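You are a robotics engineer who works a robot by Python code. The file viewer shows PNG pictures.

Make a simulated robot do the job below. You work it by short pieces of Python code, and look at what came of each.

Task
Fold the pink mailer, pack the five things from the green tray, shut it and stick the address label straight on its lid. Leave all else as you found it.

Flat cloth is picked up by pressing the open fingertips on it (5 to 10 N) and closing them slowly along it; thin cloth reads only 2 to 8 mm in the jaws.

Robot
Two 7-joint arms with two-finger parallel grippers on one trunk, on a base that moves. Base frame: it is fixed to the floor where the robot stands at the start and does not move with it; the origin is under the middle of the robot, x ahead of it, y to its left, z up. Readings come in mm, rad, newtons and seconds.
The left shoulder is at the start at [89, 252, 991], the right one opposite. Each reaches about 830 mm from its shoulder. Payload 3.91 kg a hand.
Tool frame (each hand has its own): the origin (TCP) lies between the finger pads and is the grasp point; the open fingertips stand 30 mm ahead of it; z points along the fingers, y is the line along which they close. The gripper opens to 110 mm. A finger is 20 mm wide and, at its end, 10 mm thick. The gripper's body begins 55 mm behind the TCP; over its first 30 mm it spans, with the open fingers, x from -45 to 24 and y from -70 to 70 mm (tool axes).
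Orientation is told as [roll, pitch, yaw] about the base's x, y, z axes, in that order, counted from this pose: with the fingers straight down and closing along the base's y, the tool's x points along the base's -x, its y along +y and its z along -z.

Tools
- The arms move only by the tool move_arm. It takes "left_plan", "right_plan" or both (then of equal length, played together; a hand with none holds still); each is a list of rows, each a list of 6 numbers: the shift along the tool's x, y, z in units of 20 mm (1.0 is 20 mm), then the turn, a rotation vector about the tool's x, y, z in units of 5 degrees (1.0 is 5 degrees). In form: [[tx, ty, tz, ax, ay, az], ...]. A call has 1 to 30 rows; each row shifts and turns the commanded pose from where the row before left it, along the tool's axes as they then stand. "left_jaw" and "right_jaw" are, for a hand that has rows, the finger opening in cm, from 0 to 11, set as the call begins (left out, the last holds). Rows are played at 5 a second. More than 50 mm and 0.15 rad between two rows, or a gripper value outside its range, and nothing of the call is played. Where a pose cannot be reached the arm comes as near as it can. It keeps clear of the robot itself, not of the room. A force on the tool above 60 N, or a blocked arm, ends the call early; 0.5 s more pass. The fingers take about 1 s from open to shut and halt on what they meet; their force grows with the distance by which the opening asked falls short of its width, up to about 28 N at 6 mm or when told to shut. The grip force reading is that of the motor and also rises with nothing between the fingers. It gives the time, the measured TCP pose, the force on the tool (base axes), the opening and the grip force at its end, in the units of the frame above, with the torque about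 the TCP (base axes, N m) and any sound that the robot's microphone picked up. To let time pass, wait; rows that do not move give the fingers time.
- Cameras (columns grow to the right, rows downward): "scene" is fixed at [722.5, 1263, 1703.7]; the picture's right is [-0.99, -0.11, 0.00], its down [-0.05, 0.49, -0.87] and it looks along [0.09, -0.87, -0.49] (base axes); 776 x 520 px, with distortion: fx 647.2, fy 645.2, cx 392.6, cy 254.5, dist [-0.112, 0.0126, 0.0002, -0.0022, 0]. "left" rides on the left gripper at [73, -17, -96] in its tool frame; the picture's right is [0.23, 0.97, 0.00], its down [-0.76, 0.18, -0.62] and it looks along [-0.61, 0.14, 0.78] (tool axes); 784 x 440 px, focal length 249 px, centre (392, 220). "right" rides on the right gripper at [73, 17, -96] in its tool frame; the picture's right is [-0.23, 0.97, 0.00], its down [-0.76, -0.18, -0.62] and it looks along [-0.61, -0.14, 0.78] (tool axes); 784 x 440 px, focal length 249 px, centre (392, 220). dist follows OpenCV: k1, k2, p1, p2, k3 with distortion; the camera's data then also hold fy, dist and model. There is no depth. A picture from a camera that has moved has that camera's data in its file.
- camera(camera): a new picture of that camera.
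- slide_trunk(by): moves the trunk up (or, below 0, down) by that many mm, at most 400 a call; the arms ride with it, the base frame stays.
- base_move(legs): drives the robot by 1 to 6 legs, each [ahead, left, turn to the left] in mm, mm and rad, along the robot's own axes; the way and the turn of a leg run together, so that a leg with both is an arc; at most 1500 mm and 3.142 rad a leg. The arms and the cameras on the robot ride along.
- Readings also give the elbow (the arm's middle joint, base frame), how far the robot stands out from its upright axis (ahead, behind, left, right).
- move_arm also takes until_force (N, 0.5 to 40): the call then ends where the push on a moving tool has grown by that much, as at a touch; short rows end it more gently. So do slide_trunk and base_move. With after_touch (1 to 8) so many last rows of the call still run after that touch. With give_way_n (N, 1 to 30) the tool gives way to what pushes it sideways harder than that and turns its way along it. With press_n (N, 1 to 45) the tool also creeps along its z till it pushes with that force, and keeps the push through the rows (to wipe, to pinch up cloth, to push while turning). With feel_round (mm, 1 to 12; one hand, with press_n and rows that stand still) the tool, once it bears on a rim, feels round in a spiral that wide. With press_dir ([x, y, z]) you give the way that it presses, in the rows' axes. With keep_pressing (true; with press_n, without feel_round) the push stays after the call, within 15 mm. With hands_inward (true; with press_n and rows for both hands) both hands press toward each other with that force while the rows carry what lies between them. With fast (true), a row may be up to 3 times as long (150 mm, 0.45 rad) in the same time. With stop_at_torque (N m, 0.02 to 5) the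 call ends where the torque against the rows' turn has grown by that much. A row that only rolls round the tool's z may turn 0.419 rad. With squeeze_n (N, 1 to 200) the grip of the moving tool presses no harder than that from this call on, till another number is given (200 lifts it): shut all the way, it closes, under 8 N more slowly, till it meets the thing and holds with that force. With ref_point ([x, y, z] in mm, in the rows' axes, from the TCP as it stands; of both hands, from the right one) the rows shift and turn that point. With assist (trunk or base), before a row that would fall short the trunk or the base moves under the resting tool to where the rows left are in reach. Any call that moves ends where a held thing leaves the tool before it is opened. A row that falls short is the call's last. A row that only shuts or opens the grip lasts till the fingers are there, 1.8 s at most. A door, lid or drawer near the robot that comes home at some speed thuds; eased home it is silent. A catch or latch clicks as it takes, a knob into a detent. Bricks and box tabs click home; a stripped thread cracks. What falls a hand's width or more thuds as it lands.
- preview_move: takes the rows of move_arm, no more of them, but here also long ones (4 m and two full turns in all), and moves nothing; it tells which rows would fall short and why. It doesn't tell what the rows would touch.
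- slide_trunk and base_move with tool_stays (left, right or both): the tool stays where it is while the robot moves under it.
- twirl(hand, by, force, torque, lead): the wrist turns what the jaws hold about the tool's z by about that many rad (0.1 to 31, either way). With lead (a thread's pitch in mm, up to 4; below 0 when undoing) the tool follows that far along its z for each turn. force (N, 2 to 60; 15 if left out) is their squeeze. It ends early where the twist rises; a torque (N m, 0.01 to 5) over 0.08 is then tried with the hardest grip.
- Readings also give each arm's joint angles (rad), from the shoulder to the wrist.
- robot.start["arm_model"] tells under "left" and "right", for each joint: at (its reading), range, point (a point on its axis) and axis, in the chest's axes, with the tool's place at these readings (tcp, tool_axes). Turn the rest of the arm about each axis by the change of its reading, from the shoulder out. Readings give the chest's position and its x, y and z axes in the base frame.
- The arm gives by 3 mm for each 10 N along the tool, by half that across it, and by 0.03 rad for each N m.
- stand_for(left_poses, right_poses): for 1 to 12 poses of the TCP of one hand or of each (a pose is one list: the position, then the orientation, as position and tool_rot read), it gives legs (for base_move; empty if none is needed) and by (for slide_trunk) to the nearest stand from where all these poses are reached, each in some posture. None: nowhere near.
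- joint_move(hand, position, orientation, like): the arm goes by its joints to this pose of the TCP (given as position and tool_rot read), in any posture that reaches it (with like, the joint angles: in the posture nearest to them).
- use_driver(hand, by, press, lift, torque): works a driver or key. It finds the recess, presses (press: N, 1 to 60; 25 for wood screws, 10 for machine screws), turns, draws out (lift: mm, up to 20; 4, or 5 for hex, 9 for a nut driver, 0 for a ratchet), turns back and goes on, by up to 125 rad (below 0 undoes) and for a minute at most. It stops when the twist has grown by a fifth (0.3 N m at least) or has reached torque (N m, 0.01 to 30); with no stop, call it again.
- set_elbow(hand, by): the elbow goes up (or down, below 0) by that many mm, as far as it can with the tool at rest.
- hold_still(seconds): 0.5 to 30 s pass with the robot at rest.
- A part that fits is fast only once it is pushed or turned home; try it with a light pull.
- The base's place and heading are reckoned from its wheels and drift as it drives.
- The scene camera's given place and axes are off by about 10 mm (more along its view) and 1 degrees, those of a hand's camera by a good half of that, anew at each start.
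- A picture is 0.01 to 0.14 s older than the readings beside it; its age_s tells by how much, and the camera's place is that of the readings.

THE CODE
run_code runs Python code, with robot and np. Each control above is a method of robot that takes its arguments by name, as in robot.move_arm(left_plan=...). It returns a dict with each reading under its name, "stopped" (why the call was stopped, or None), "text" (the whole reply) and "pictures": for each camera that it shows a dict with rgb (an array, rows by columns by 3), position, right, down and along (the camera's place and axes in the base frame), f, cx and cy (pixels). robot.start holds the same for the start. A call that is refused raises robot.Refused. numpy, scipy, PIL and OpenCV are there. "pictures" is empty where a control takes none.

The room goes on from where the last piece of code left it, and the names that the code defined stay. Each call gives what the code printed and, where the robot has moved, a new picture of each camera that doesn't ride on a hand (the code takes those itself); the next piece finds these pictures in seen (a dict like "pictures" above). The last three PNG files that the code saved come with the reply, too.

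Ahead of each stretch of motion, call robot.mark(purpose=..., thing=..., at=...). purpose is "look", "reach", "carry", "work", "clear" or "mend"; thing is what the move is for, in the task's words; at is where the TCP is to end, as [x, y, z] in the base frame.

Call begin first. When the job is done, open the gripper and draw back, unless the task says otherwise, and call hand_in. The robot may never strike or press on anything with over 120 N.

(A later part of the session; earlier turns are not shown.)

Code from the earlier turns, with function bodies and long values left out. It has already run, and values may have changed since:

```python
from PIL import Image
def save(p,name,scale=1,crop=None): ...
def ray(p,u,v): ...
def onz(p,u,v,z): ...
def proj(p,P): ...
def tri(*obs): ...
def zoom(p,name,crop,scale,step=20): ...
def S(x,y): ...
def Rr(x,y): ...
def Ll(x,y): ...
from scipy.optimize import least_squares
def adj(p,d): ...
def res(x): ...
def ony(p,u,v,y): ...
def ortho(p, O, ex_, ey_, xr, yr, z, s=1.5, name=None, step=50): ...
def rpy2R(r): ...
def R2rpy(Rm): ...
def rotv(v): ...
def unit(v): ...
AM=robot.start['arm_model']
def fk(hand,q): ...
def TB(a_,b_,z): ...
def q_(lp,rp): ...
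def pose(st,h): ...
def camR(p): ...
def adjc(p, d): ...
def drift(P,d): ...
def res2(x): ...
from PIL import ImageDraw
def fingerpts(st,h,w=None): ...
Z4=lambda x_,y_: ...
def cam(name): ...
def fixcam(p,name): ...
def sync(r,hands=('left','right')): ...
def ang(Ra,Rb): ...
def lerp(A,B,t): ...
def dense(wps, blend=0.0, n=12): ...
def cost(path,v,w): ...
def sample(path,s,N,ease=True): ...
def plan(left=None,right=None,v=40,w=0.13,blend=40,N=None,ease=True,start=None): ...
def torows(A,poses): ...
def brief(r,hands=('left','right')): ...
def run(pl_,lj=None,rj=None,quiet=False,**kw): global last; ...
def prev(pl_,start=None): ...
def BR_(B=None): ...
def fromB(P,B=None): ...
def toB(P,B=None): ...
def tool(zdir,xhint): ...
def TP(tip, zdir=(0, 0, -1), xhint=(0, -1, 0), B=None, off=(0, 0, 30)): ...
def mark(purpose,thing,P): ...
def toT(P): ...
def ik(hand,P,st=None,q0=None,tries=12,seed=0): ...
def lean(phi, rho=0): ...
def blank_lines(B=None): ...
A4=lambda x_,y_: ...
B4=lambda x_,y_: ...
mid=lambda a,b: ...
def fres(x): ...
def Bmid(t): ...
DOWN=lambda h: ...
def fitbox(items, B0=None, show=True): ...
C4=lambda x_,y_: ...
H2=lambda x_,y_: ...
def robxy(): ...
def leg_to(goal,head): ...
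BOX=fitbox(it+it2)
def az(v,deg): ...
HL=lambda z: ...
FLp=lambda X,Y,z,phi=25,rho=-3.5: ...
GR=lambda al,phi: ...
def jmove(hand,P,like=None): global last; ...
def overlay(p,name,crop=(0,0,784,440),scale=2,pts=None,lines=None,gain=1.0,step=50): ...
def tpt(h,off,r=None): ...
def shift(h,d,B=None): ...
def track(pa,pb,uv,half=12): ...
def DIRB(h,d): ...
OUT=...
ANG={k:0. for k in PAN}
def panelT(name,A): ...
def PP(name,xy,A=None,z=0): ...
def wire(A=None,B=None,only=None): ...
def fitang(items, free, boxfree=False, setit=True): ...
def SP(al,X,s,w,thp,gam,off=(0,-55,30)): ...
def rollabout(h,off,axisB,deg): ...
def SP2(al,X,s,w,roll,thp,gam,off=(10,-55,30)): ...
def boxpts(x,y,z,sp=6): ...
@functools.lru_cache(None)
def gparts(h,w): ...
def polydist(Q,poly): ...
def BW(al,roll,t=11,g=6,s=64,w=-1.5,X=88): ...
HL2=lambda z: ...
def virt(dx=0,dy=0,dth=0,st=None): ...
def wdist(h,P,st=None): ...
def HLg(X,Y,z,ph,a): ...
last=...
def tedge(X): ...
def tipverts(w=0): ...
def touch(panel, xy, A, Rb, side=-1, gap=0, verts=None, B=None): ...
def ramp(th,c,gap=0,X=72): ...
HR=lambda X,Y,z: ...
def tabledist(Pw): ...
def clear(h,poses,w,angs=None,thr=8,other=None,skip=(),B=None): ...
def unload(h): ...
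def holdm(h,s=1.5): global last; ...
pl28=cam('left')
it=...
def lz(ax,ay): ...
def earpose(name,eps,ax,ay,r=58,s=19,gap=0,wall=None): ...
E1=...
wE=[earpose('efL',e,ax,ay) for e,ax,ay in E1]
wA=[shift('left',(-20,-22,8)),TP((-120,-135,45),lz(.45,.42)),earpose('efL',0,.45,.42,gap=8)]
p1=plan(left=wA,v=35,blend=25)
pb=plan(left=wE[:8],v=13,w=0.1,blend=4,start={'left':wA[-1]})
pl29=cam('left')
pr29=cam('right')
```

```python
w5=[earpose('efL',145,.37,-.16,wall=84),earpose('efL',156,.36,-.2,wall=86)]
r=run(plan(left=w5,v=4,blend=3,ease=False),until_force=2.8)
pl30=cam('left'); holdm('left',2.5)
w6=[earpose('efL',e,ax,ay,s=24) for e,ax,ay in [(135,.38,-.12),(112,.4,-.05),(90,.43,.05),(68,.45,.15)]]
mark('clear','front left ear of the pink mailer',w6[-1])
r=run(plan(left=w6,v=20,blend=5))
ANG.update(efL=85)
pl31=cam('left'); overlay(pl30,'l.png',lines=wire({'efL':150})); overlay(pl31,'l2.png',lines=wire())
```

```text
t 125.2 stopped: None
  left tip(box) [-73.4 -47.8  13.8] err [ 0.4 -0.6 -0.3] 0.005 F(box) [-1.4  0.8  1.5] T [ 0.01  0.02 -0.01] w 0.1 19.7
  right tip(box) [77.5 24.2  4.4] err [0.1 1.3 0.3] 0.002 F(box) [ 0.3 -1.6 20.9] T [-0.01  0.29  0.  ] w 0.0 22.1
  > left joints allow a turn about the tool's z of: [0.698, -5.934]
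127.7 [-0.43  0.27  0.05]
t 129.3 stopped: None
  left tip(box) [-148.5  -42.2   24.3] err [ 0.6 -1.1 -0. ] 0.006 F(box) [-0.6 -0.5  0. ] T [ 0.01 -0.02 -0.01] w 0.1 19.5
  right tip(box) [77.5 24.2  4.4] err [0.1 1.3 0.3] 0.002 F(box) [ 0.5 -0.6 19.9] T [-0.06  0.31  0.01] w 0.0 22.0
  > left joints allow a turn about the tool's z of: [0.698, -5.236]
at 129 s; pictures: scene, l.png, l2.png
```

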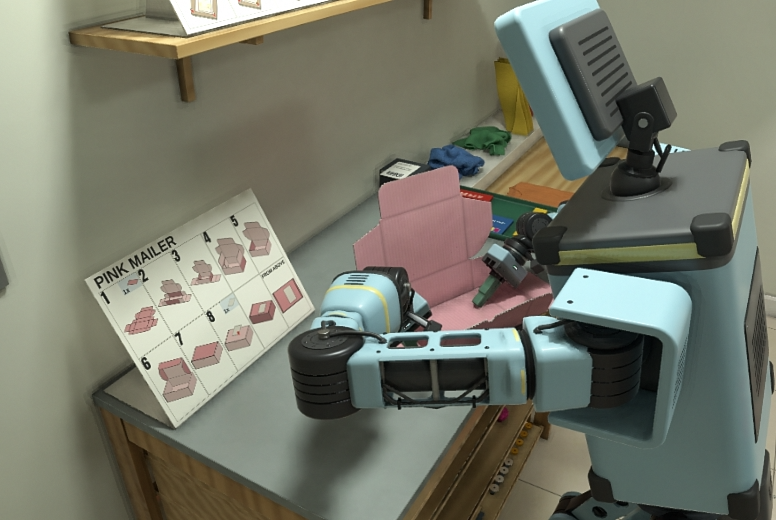

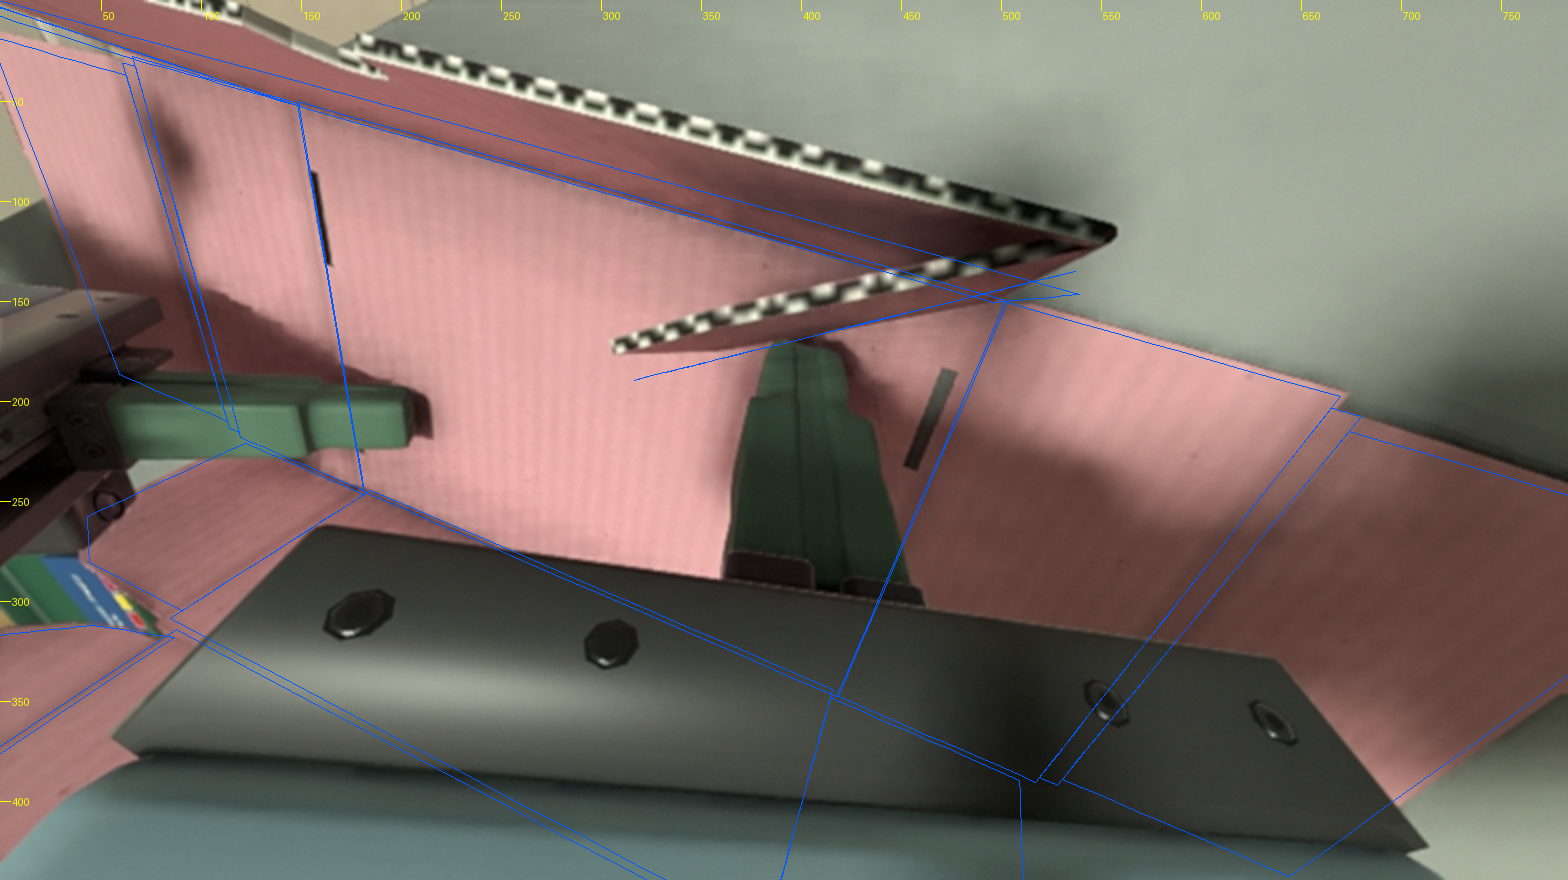

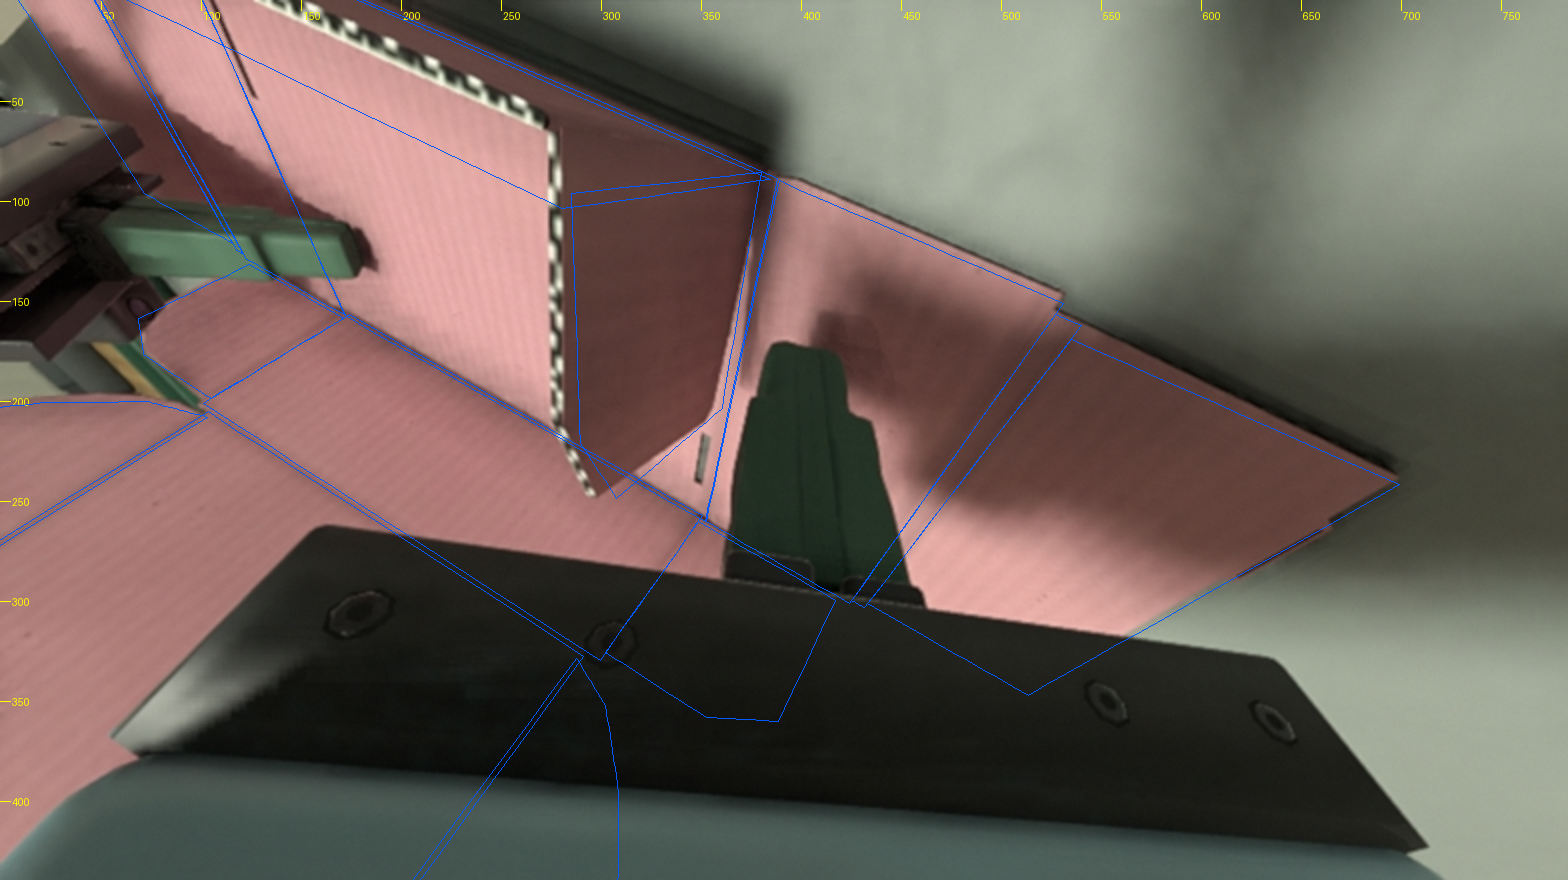

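```python
ANG.update(front=74,efL=90)
it=[(pl31,'efL',(-192.5,-140,-1.5),H2(594,495)),(pl31,'efL',(-166.5,-152.5,-1.5),H2(557,425)),(pl31,'efL',(-192.5,-84,-3),H2(712,412)),(pl31,'front',(-117.5,-156.5,-1.5),H2(552,122))]
fitang(it,['front','efL'])
it=[(pl30,'efL',(-192.5,-140,-1.5),H2(614,347)),(pl30,'front',(-117.5,-156.5,-1.5),H2(1112,233))]
fitang(it,['front','efL'],setit=False)
E2=[(0,1.0,-.30),(15,.95,-.2),(32,.85,-.08),(50,.72,.03),(70,.58,.1),(90,.48,.15),(110,.42,.18),(128,.38,.2),(143,.36,.22),(156,.35,.24)]
walls=[78,80,82,83,84,84,84,84,85,86]
wE=[earpose('ebL',e,ax,ay,r=60,s=21 if e>30 else 25,wall=wl) for (e,ax,ay),wl in zip(E2,walls)]
sync(last,['left'])
wA=[TP((-200,10,35),lz(.7,0)),TP((-228,85,32),lz(.95,-.25)),earpose('ebL',0,1.0,-.3,r=92,s=27,gap=10),earpose('ebL',0,1.0,-.3,r=62,s=25,gap=7)]
p1=plan(left=wA,v=32,blend=14); clear('left',p1['left'],0,thr=8)
clear('left',wE,0,[{'ebL':e,'back':wl} for (e,_,_),wl in zip(E2,walls)],thr=8,other=('right',pose(last,'right'),0))
print([wdist('left',P) for P in wA+wE]); prev(plan(left=wA+wE,v=30,blend=5))
```

```text
{'front': 74.5, 'efL': 86.5} res [-0.6  0.2  2.4 -2.9 -0.4  3.6  6.7  0.6]
{'front': 77.6, 'efL': 152.9} res [ 7.3 -0.2 -2.1 -0.3]
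   left f+tip/table 7.4 [7-7]; f-tip/ebL 7.0 [7-7]; f-/ebL 7.2 [7-7] | n 8
   left f+tip/ebL 1.5 [0-9]; f+/ebL 6.2 [0-0]; f-tip/ebL 0.0 [0-9]; f-/ebL 0.2 [0-9]; body/dustL 3.3 [3-3] | n 10
[521, 647, 677, 668, 661, 629, 590, 551, 519, 497, 478, 483, 491, 500]
16 rows: left hand would fall short: row 6, 7, 8 (row 6: joint 7 at its end (1 is at the shoulder); short by 23.0 mm and 0.052 rad; another posture of the arm reaches the last pose; with assist the robot looks for a place from which the rows are in reach)
at 129 s; pictures: scene
```

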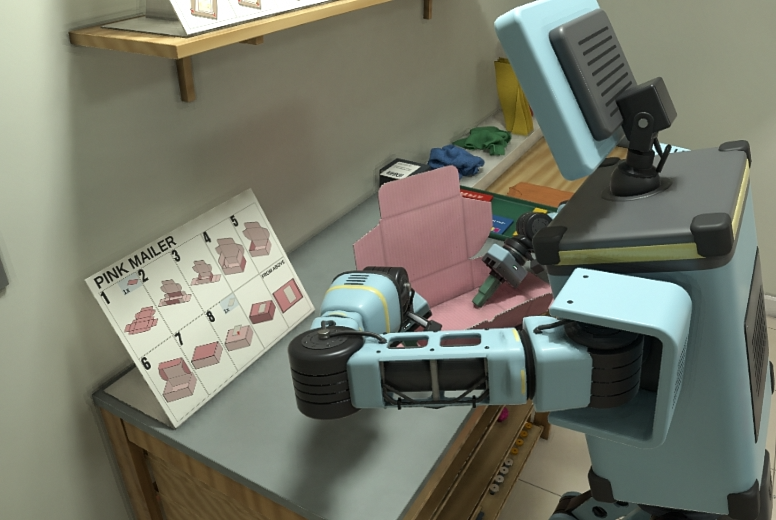

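```python
def settle(h,P,panel,A,w=0,gap=0,side=-1):
    # back the pose off along the panel's normal until the fingers only just touch it
    Rp,t=panelT(panel,{**ANG,**A}); pts=np.concatenate([v for k,v in gparts(h,round(w)).items() if k[0]=='f'])
    L=(toB(P[0]+pts@P[1].T)-t)@Rp; m=polydist(L[:,:2],OUT[panel])<1.0
    if not m.any(): return P
    pen=(L[m,2].max()+3+gap) if side<0 else (gap-L[m,2].min())
    return (P[0]+BR_()@(Rp[:,2]*side)*max(pen,0),P[1])
def earpose(name,eps,ax,ay,r=58,s=19,gap=0,wall=None,yaw=0,h=None):
    sx=-1 if name[-1]=='L' else 1; sy=-1 if name[1]=='f' else 1; h=h or ('left' if sx<0 else 'right')
    A={name:eps}
    if wall is not None: A['front' if sy<0 else 'back']=wall
    return settle(h,touch(name,(sx*(117.5+r),sy*(80.5+s)),A,tool(lz(ax,ay),az((0,-1,0),yaw)),gap=gap),name,A,gap=gap)
E2=[(0,1.1,.22),(15,1.05,.2),(32,.95,.18),(50,.8,.18),(70,.62,.18),(90,.48,.2),(110,.42,.2),(128,.38,.2),(143,.36,.22),(156,.35,.24)]
yaws=[12,12,12,12,12,12,12,12,12,12]
wE=[earpose('ebL',e,ax,ay,r=58,s=21 if e>30 else 25,wall=wl,yaw=y_) for (e,ax,ay),wl,y_ in zip(E2,walls,yaws)]
P0=earpose('ebL',0,1.1,.22,r=58,s=25,gap=5,yaw=12)
wA=[TP((-205,10,38),lz(.7,.2),az((0,-1,0),8)),(P0[0]+BR_()@np.array([-52,-18,8.]),P0[1]),(P0[0]+BR_()@np.array([-45,4,5.]),P0[1]),P0]
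p1=plan(left=wA,v=32,blend=12); clear('left',p1['left'],0,thr=8)
clear('left',wE,0,[{'ebL':e,'back':wl} for (e,_,_),wl in zip(E2,walls)],thr=8,other=('right',pose(last,'right'),0))
print([wdist('left',P) for P in wA+wE],[toB(P[0]+30*P[1][:,2]).round(0).tolist() for P in wE]); prev(plan(left=wA+wE,v=30,blend=5))
```

```text
left f-/ebL 4.8 [8-8] | n 9
   left f+tip/ebL 3.3 [0-9]; f+/ebL 4.3 [0-2]; f-tip/ebL 0.0 [0-9]; f-/ebL 0.0 [0-9]; body/dustL 6.2 [3-3]; body/lid 4.6 [9-9] | n 10
[488, 597, 616, 602, 598, 577, 554, 530, 507, 492, 476, 483, 491, 499] [[-179.0, 107.0, 19.0], [-183.0, 83.0, 18.0], [-176.0, 63.0, 16.0], [-166.0, 48.0, 18.0], [-149.0, 37.0, 20.0], [-130.0, 33.0, 22.0], [-106.0, 18.0, 20.0], [-90.0, 25.0, 19.0], [-79.0, 35.0, 18.0], [-72.0, 46.0, 16.0]]
16 rows: every row is in reach
at 129 s; pictures: scene
```

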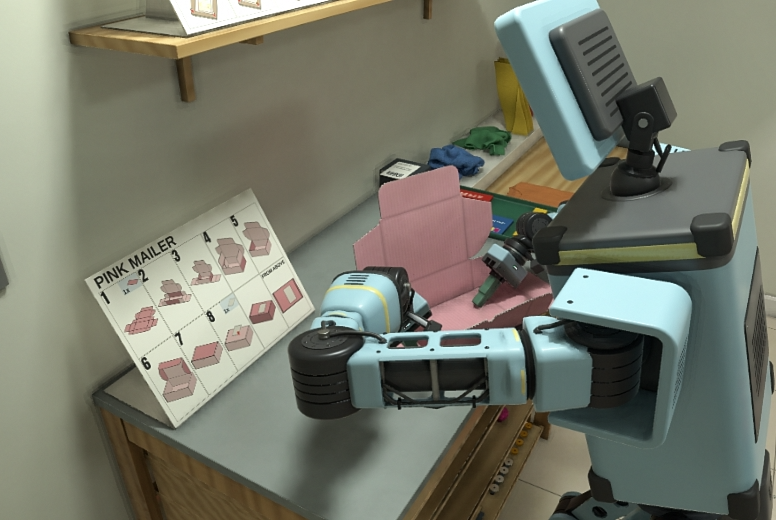

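```python
pb=plan(left=wE,v=13,w=0.1,blend=4,start={'left':wA[-1]})
print([toB(P[0]+30*P[1][:,2]).round(0).tolist() for P in wA])
print([toB(P[0]+30*P[1][:,2]).round(0).tolist() for P in wE])
print(E2, walls)
prev({'left':p1['left']+pb['left']})
pl=cam('left'); overlay(pl,'l.png',lines=wire())
ps=cam('scene'); zoom(ps,'s.png',(0,0,776,520),1.5,50)
```

```text
[[-205.0, 10.0, 38.0], [-231.0, 93.0, 26.0], [-224.0, 115.0, 23.0], [-179.0, 111.0, 18.0]]
[[-179.0, 107.0, 19.0], [-183.0, 83.0, 18.0], [-176.0, 63.0, 16.0], [-166.0, 48.0, 18.0], [-149.0, 37.0, 20.0], [-130.0, 33.0, 22.0], [-106.0, 18.0, 20.0], [-90.0, 25.0, 19.0], [-79.0, 35.0, 18.0], [-72.0, 46.0, 16.0]]
[(0, 1.1, 0.22), (15, 1.05, 0.2), (32, 0.95, 0.18), (50, 0.8, 0.18), (70, 0.62, 0.18), (90, 0.48, 0.2), (110, 0.42, 0.2), (128, 0.38, 0.2), (143, 0.36, 0.22), (156, 0.35, 0.24)] [78, 80, 82, 83, 84, 84, 84, 84, 85, 86]
25 rows: every row is in reach
at 129 s; pictures: scene, l.png, s.png
```

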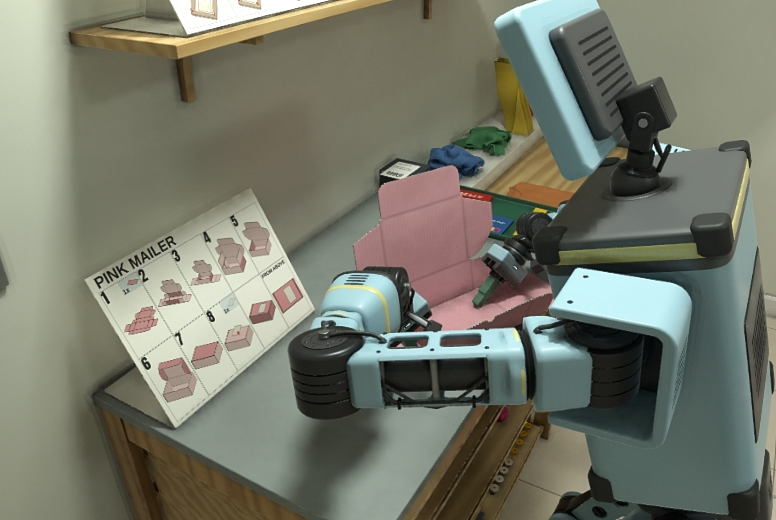

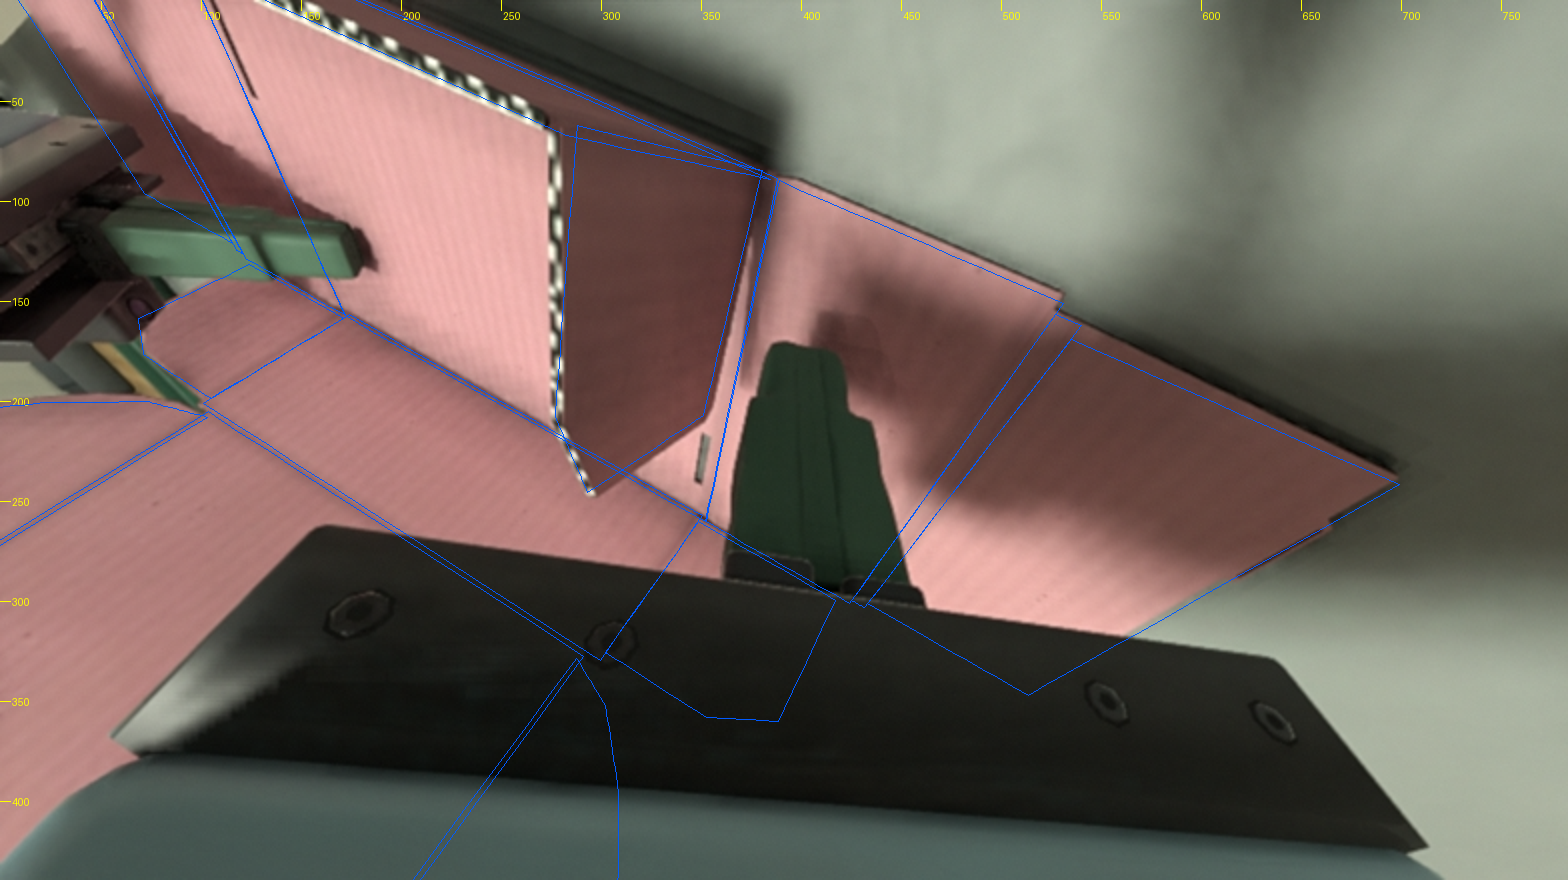

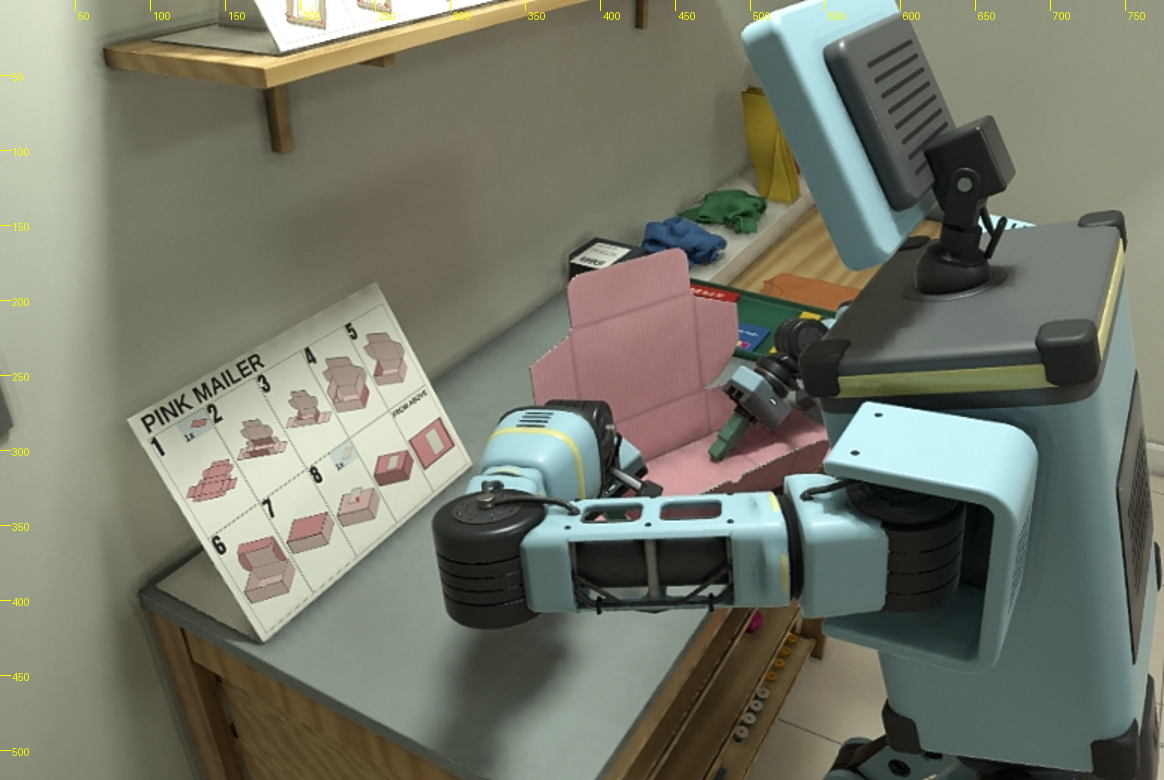

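```python
mark('work','pink mailer: back-left ear',wE[-1])
r=run({'left':p1['left']+pb['left']})
F=holdm('left',2.5)
pl=cam('left'); overlay(pl,'l.png',lines=wire({'ebL':156,'back':86}))
pr=cam('right'); overlay(pr,'r.png',lines=wire({'ebL':156,'back':86}))
```

```text
t 134.8 stopped: None
  left tip(box) [-73.6  45.7  16.3] err [-1.7  0.3  0.2] 0.011 F(box) [-0.6 -0.4 -0.3] T [0.   0.04 0.03] w 0.1 19.7
  right tip(box) [77.5 24.2  4.4] err [0.1 1.3 0.3] 0.002 F(box) [ 1.3 -0.6 19.9] T [-0.01  0.31  0.03] w 0.0 21.8
  > left joints allow a turn about the tool's z of: [1.047, -5.585]
137.3 [-0.68 -0.37  0.38]
at 137 s; pictures: scene, l.png, r.png
```

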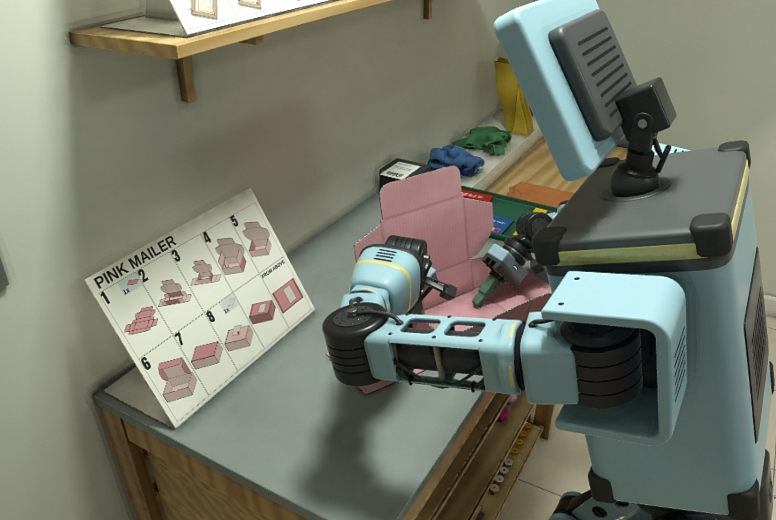

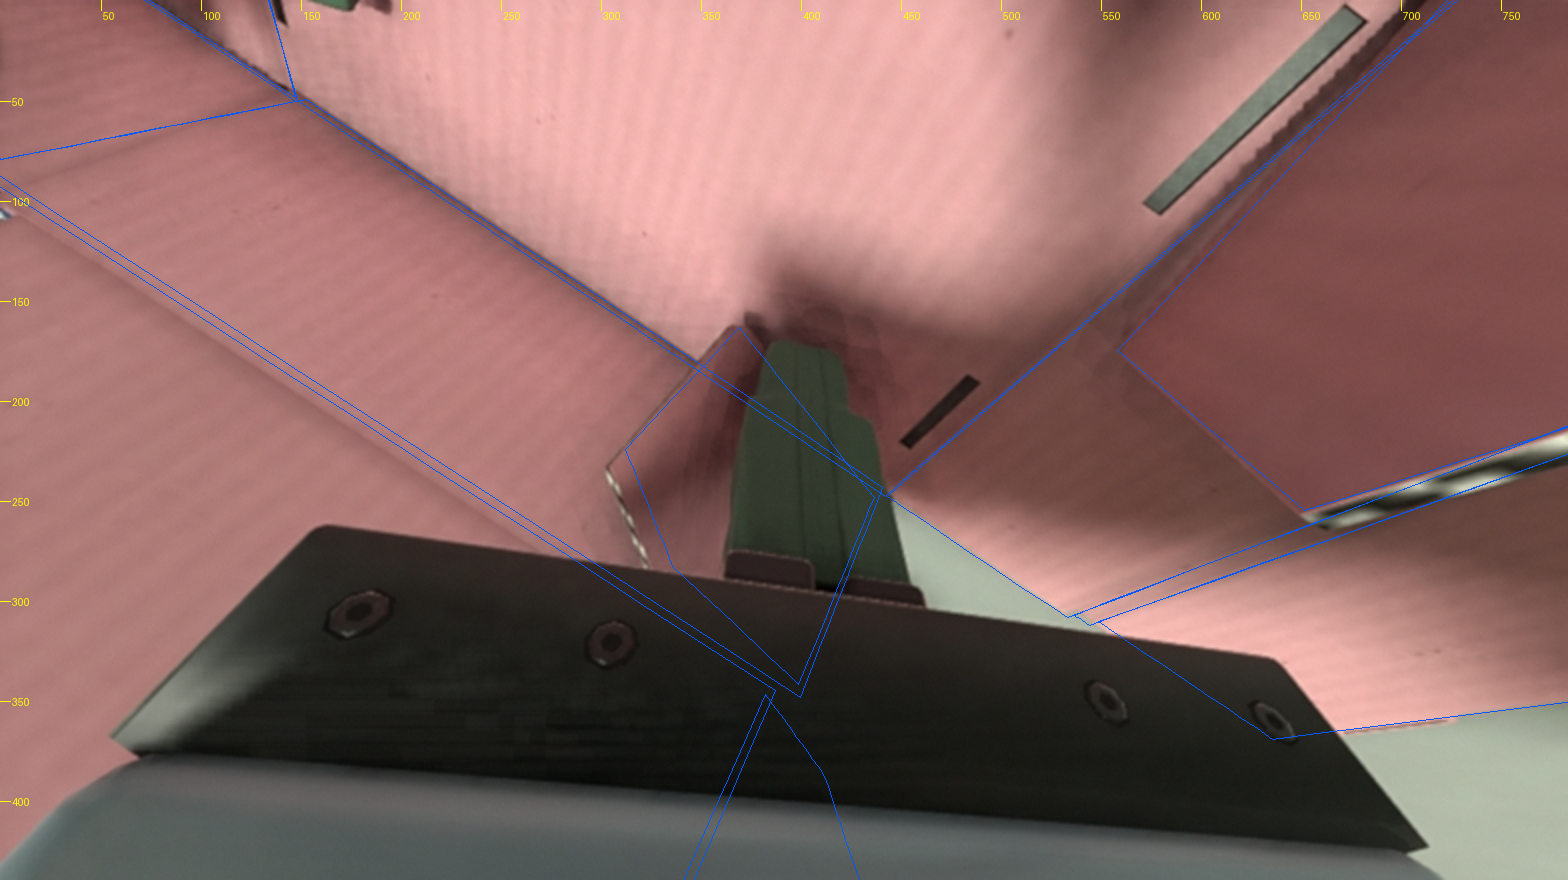

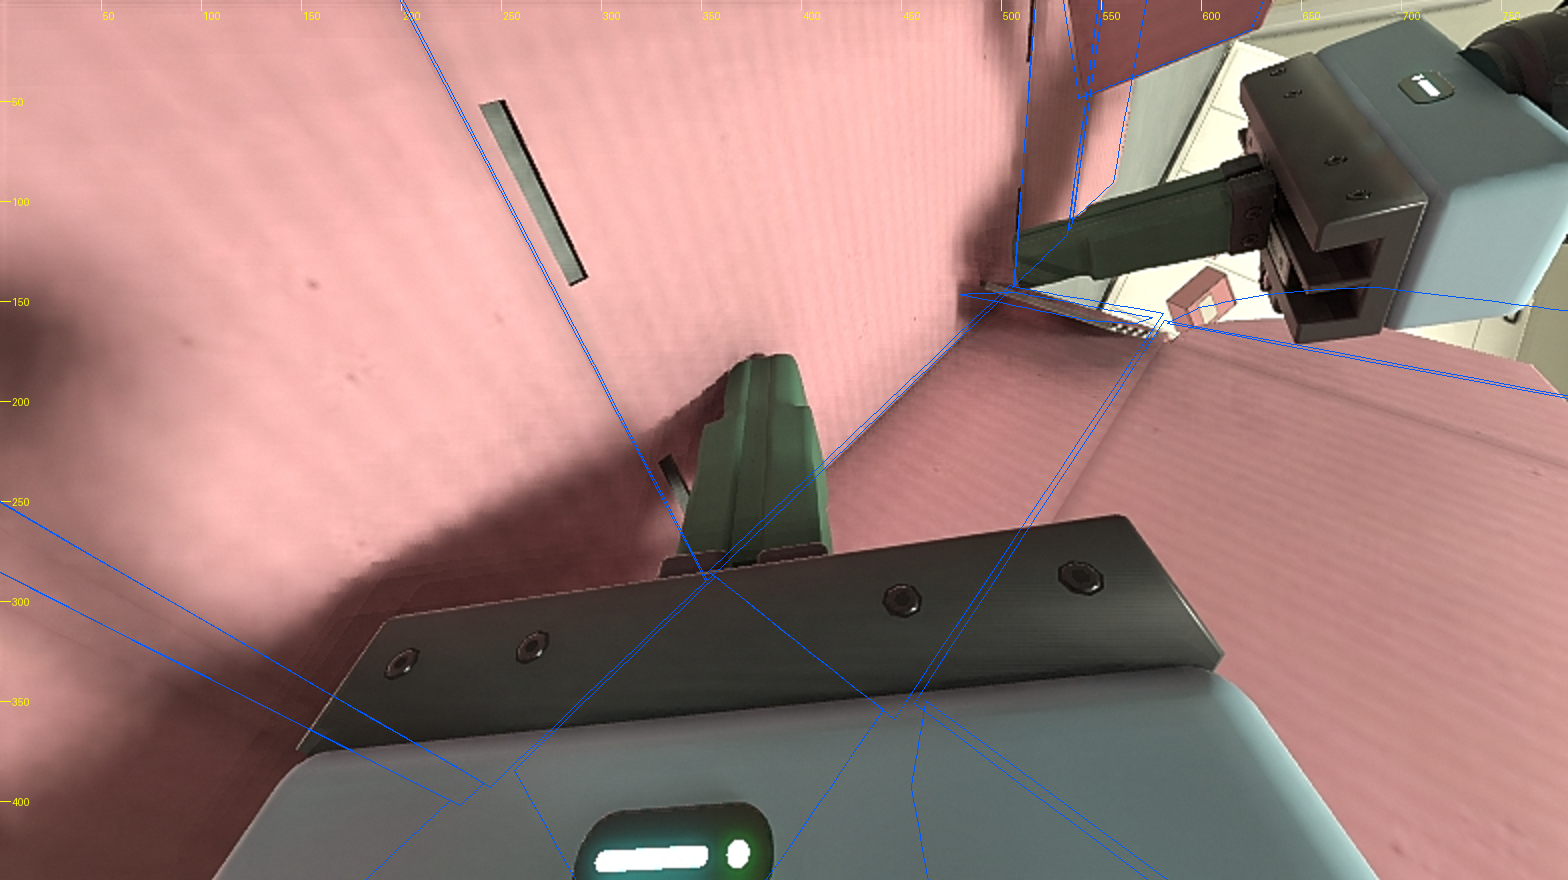

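```python
zoom(pl,'l.png',(280,140,420,300),6,10); zoom(pr,'r.png',(470,110,630,210),7,10)
```

```text
at 137 s; pictures: l.png, r.png
```

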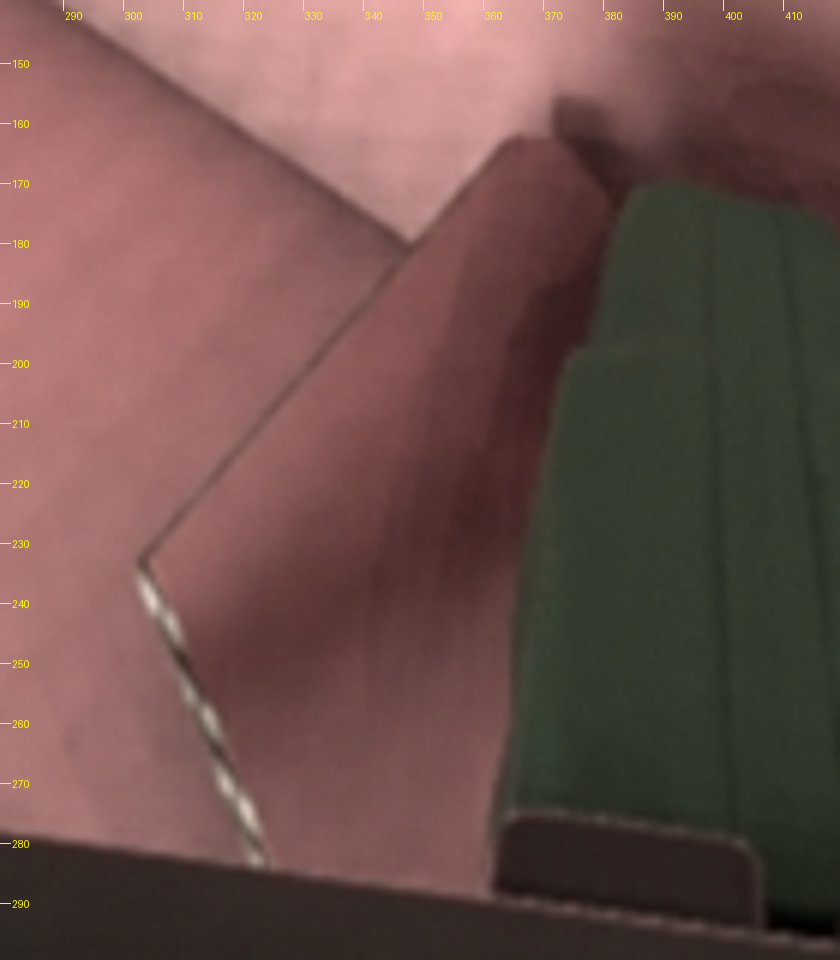

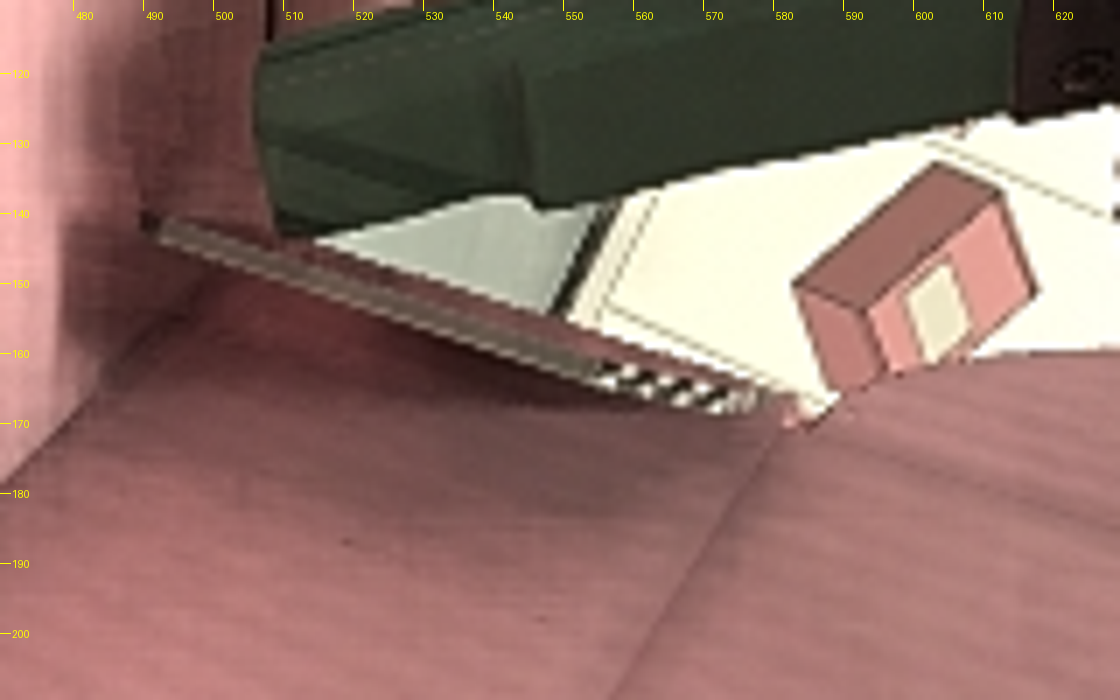

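```python
ANG['ebL']=150
fitang([(pl,'ebL',(-192.5,84,-3),(366.5,160.5)),(pl,'ebL',(-192.5,140,-3),(303,232.5)),(pr,'ebL',(-192.5,140,-1.5),(556,163)),(pr,'ebL',(-192.5,84,-1.5),(491,142)),(pr,'back',(-111,158,0),(584,170))],['back','ebL'])
```

```text
{'back': 78.5, 'ebL': 153.0} res [ 6.4  2.9  8.7  3.4 -6.7  0.  -5.9  0.3 -6.5 -1.1]
at 137 s; pictures: none, as the robot has not moved
```

```python
ANG['ebL']=87
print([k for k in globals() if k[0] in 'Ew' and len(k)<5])
try: print(E1)
except Exception as e: print(e)
for h,s in(('left',1),('right',-1)):
    S_=np.array(last['chest position'])+np.array(last['chest axes']).T@np.array([20,252*s,0.]); print(h,'shoulder',toB(S_).round(),np.round(last[h+'_joint angles'],2))
print(np.round(AM['left']['range'],2).tolist()); print(np.round(AM['right']['range'],2).tolist())
print(last['text'])
```

```text
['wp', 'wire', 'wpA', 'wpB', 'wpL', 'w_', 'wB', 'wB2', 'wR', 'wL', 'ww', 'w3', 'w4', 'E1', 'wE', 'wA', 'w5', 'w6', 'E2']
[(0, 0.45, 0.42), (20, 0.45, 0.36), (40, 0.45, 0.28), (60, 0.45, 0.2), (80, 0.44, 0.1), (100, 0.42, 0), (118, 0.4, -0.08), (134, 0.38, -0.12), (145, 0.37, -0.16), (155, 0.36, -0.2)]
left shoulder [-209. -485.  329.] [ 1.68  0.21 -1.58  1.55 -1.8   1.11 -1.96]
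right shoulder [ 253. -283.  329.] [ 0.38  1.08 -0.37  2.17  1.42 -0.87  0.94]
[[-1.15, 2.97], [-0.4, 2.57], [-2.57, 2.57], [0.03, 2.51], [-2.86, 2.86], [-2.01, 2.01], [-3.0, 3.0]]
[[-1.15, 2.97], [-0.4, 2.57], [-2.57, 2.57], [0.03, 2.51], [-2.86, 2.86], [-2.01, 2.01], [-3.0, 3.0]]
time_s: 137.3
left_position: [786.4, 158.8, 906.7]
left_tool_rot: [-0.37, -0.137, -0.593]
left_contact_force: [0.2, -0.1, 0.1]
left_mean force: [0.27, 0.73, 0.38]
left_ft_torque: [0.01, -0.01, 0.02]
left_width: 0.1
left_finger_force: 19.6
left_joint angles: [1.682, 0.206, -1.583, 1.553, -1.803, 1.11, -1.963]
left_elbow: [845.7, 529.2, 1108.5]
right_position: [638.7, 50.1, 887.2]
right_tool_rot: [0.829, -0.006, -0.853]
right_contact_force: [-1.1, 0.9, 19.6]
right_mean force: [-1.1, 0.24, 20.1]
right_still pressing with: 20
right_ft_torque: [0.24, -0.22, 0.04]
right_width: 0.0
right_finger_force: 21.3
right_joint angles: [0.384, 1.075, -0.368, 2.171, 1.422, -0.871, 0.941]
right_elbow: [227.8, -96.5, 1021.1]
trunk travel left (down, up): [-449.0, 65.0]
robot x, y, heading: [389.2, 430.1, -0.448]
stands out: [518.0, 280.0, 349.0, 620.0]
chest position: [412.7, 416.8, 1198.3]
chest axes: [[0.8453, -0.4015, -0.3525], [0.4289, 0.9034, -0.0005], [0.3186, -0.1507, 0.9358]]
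at 137 s; pictures: none, as the robot has not moved
```

```python
from scipy.optimize import minimize
def chain(q):
    a=np.cumsum(np.radians(q)); P=[np.array([120.5,-1.5])]
    for L,t in zip((78.5,6.5,78.0),a): P.append(P[-1]+L*np.array([np.cos(t),np.sin(t)]))
    return np.array(P)
def fingers2(C,al,w):
    a=np.radians(al); z=np.array([-np.sin(a),-np.cos(a)]); y=np.array([-np.cos(a),np.sin(a)]); C=np.array(C,float); R=[]
    for s in(1,-1):
        R.append((s*w/2,s*(w/2+10),-24,0)); R.append((s*w/2,s*(w/2+17),-85,-24))
    R.append((-70,70,-115,-85))
    return C,y,z,R
def sdf(pts,F):
    C,y,z,R=F; u=(pts-C)@y; v=(pts-C)@z; ds=[]
    for y0,y1,z0,z1 in R:
        dy=np.abs(u-(y0+y1)/2)-abs(y1-y0)/2; dz=np.abs(v-(z0+z1)/2)-abs(z1-z0)/2
        ds.append(np.hypot(np.maximum(dy,0),np.maximum(dz,0))+np.minimum(np.maximum(dy,dz),0))
    return np.min(ds,0)
def fcorners(F):
    C,y,z,R=F; return np.array([C+a*y+b*z for y0,y1,z0,z1 in R for a in(y0,y1) for b in(z0,z1)])
def segd(pts,A,B):
    d=B-A; t=np.clip((pts-A)@d/(d@d),0,1); return np.linalg.norm(pts-A-t[:,None]*d,axis=1)
def sim2(path,kb=1.0,q0=(0,0,0),step=1.2):
    q=np.array(q0,float); out=[]; prevp=np.array(path[0],float)
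    for wp_ in path:
        wp_=np.array(wp_,float); n=max(1,int(np.ceil(np.abs((wp_-prevp)*[1,1,1.2,0.5]).max()/step)))
        for t in np.linspace(0,1,n+1)[1:]:
            c=prevp+(wp_-prevp)*t; F=fingers2(c[:2],c[2],c[3]); K=fcorners(F)
            def res(x):
                P=chain(x); d1=sdf(P[1:],F); d2=np.concatenate([segd(K,P[i],P[i+1]) for i in range(3)])
                return np.concatenate([np.sqrt([kb,1,1])*x/60,3*np.minimum(d1-1.9,0),3*np.minimum(d2-1.9,0),[0.08*max(x[0]-91,0),3*min(P[3,1]-0,0) if P[3,0]<121 else 0],0.15*(x-q)/3])
            q=least_squares(res,q,bounds=([-1,-1,-1],[140,110,110]),max_nfev=25).x
        prevp=wp_; out.append((q.copy(),F))
    return out
def draw2(outs,name):
    W=len(outs[0]); im=Image.new('RGB',(400*4,300*((W+3)//4)),'white'); d=ImageDraw.Draw(im)
    for i in range(W):
        f=lambda p:(400*(i%4)+(p[0]-10)*1.1,300*(i//4)+230-p[1]*1.1)
        d.line([f((10,-3)),f((300,-3))],fill='gray'); C,y,z,R=outs[0][i][1]
        for y0,y1,z0,z1 in R: d.polygon([f(C+a*y+b*z) for a,b in((y0,z0),(y1,z0),(y1,z1),(y0,z1))],outline='green')
        for o,col in zip(outs,('red','blue','orange')):
            d.line([f(p) for p in chain(o[i][0])],fill=col,width=2)
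        d.text((400*(i%4)+5,300*(i//4)+5),f"{i} "+' | '.join(str(o[i][0].round().astype(int).tolist()) for o in outs),fill='black')
    im.save(name)
def byU(U,al,w): a=np.radians(al); return (U[0]+w/2*np.cos(a),U[1]-w/2*np.sin(a),al,w)
def byL(L,al,w): a=np.radians(al); return (L[0]-w/2*np.cos(a),L[1]+w/2*np.sin(a),al,w)
pathW=[byU((262,-26),70,75),byU((252,25),70,75),byU((228,68),72,75),byU((195,95),74,75),byU((160,102),74,75),byL((163,33),72,75),byL((150,42),66,70),byL((123,42),48,62),byL((123,36),25,55),byL((123,32),8,42),byL((123,28),0,25),byL((123,26),0,10)]
outs=[sim2(pathW,kb) for kb in(1,0.5,2)]; draw2(outs,'sim.png')
```

```text
at 137 s; pictures: sim.png
```

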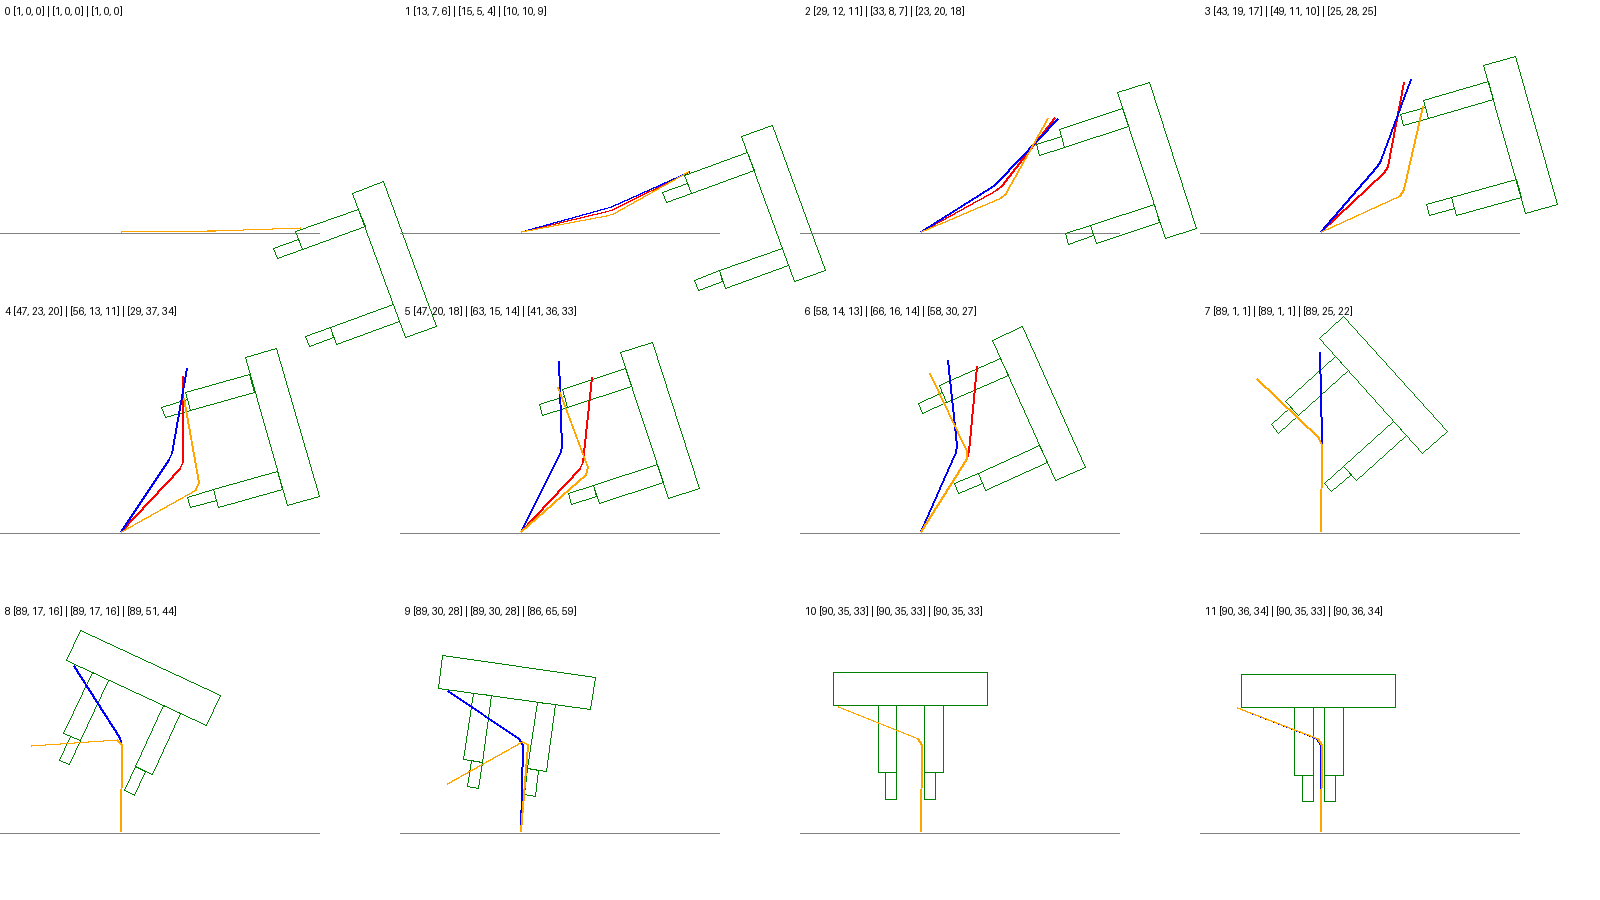

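```python
def segs(pts,A,B):
    d=B-A; L=np.linalg.norm(d); d=d/L; t=(pts-A)@d; s=(pts-A)@np.array([d[1],-d[0]])
    return np.where((t>=0)&(t<=L)&(s>-3.5),s,9.0)
def sim2(path,kb=1.0,q0=(0,0,0),step=1.0):
    q=np.array(q0,float); out=[]; prevp=np.array(path[0],float)
    for wp_ in path:
        wp_=np.array(wp_,float); n=max(1,int(np.ceil(np.abs((wp_-prevp)*[1,1,1.2,0.5]).max()/step)))
        for t in np.linspace(0,1,n+1)[1:]:
            c=prevp+(wp_-prevp)*t; F=fingers2(c[:2],c[2],c[3]); K=fcorners(F)
            def res(x):
                P=chain(x); d1=sdf(P[1:],F); d2=np.concatenate([segs(K,P[i],P[i+1]) for i in range(3)])
                return np.concatenate([np.sqrt([kb,1,1])*x/60,3*np.minimum(d1-1.5,0),3*np.minimum(d2-1.5,0),[0.08*max(x[0]-91,0),3*min(P[3,1]-0,0) if P[3,0]<121 else 0],0.03*(x-q)])
            q=least_squares(res,q+0.01,bounds=([-1,-1,-1],[140,110,110]),max_nfev=25).x
        prevp=wp_; out.append((q.copy(),F))
    return out
outs=[sim2(pathW,kb) for kb in(1,0.5,2)]; draw2(outs,'sim.png')
```

```text
at 137 s; pictures: sim.png
```

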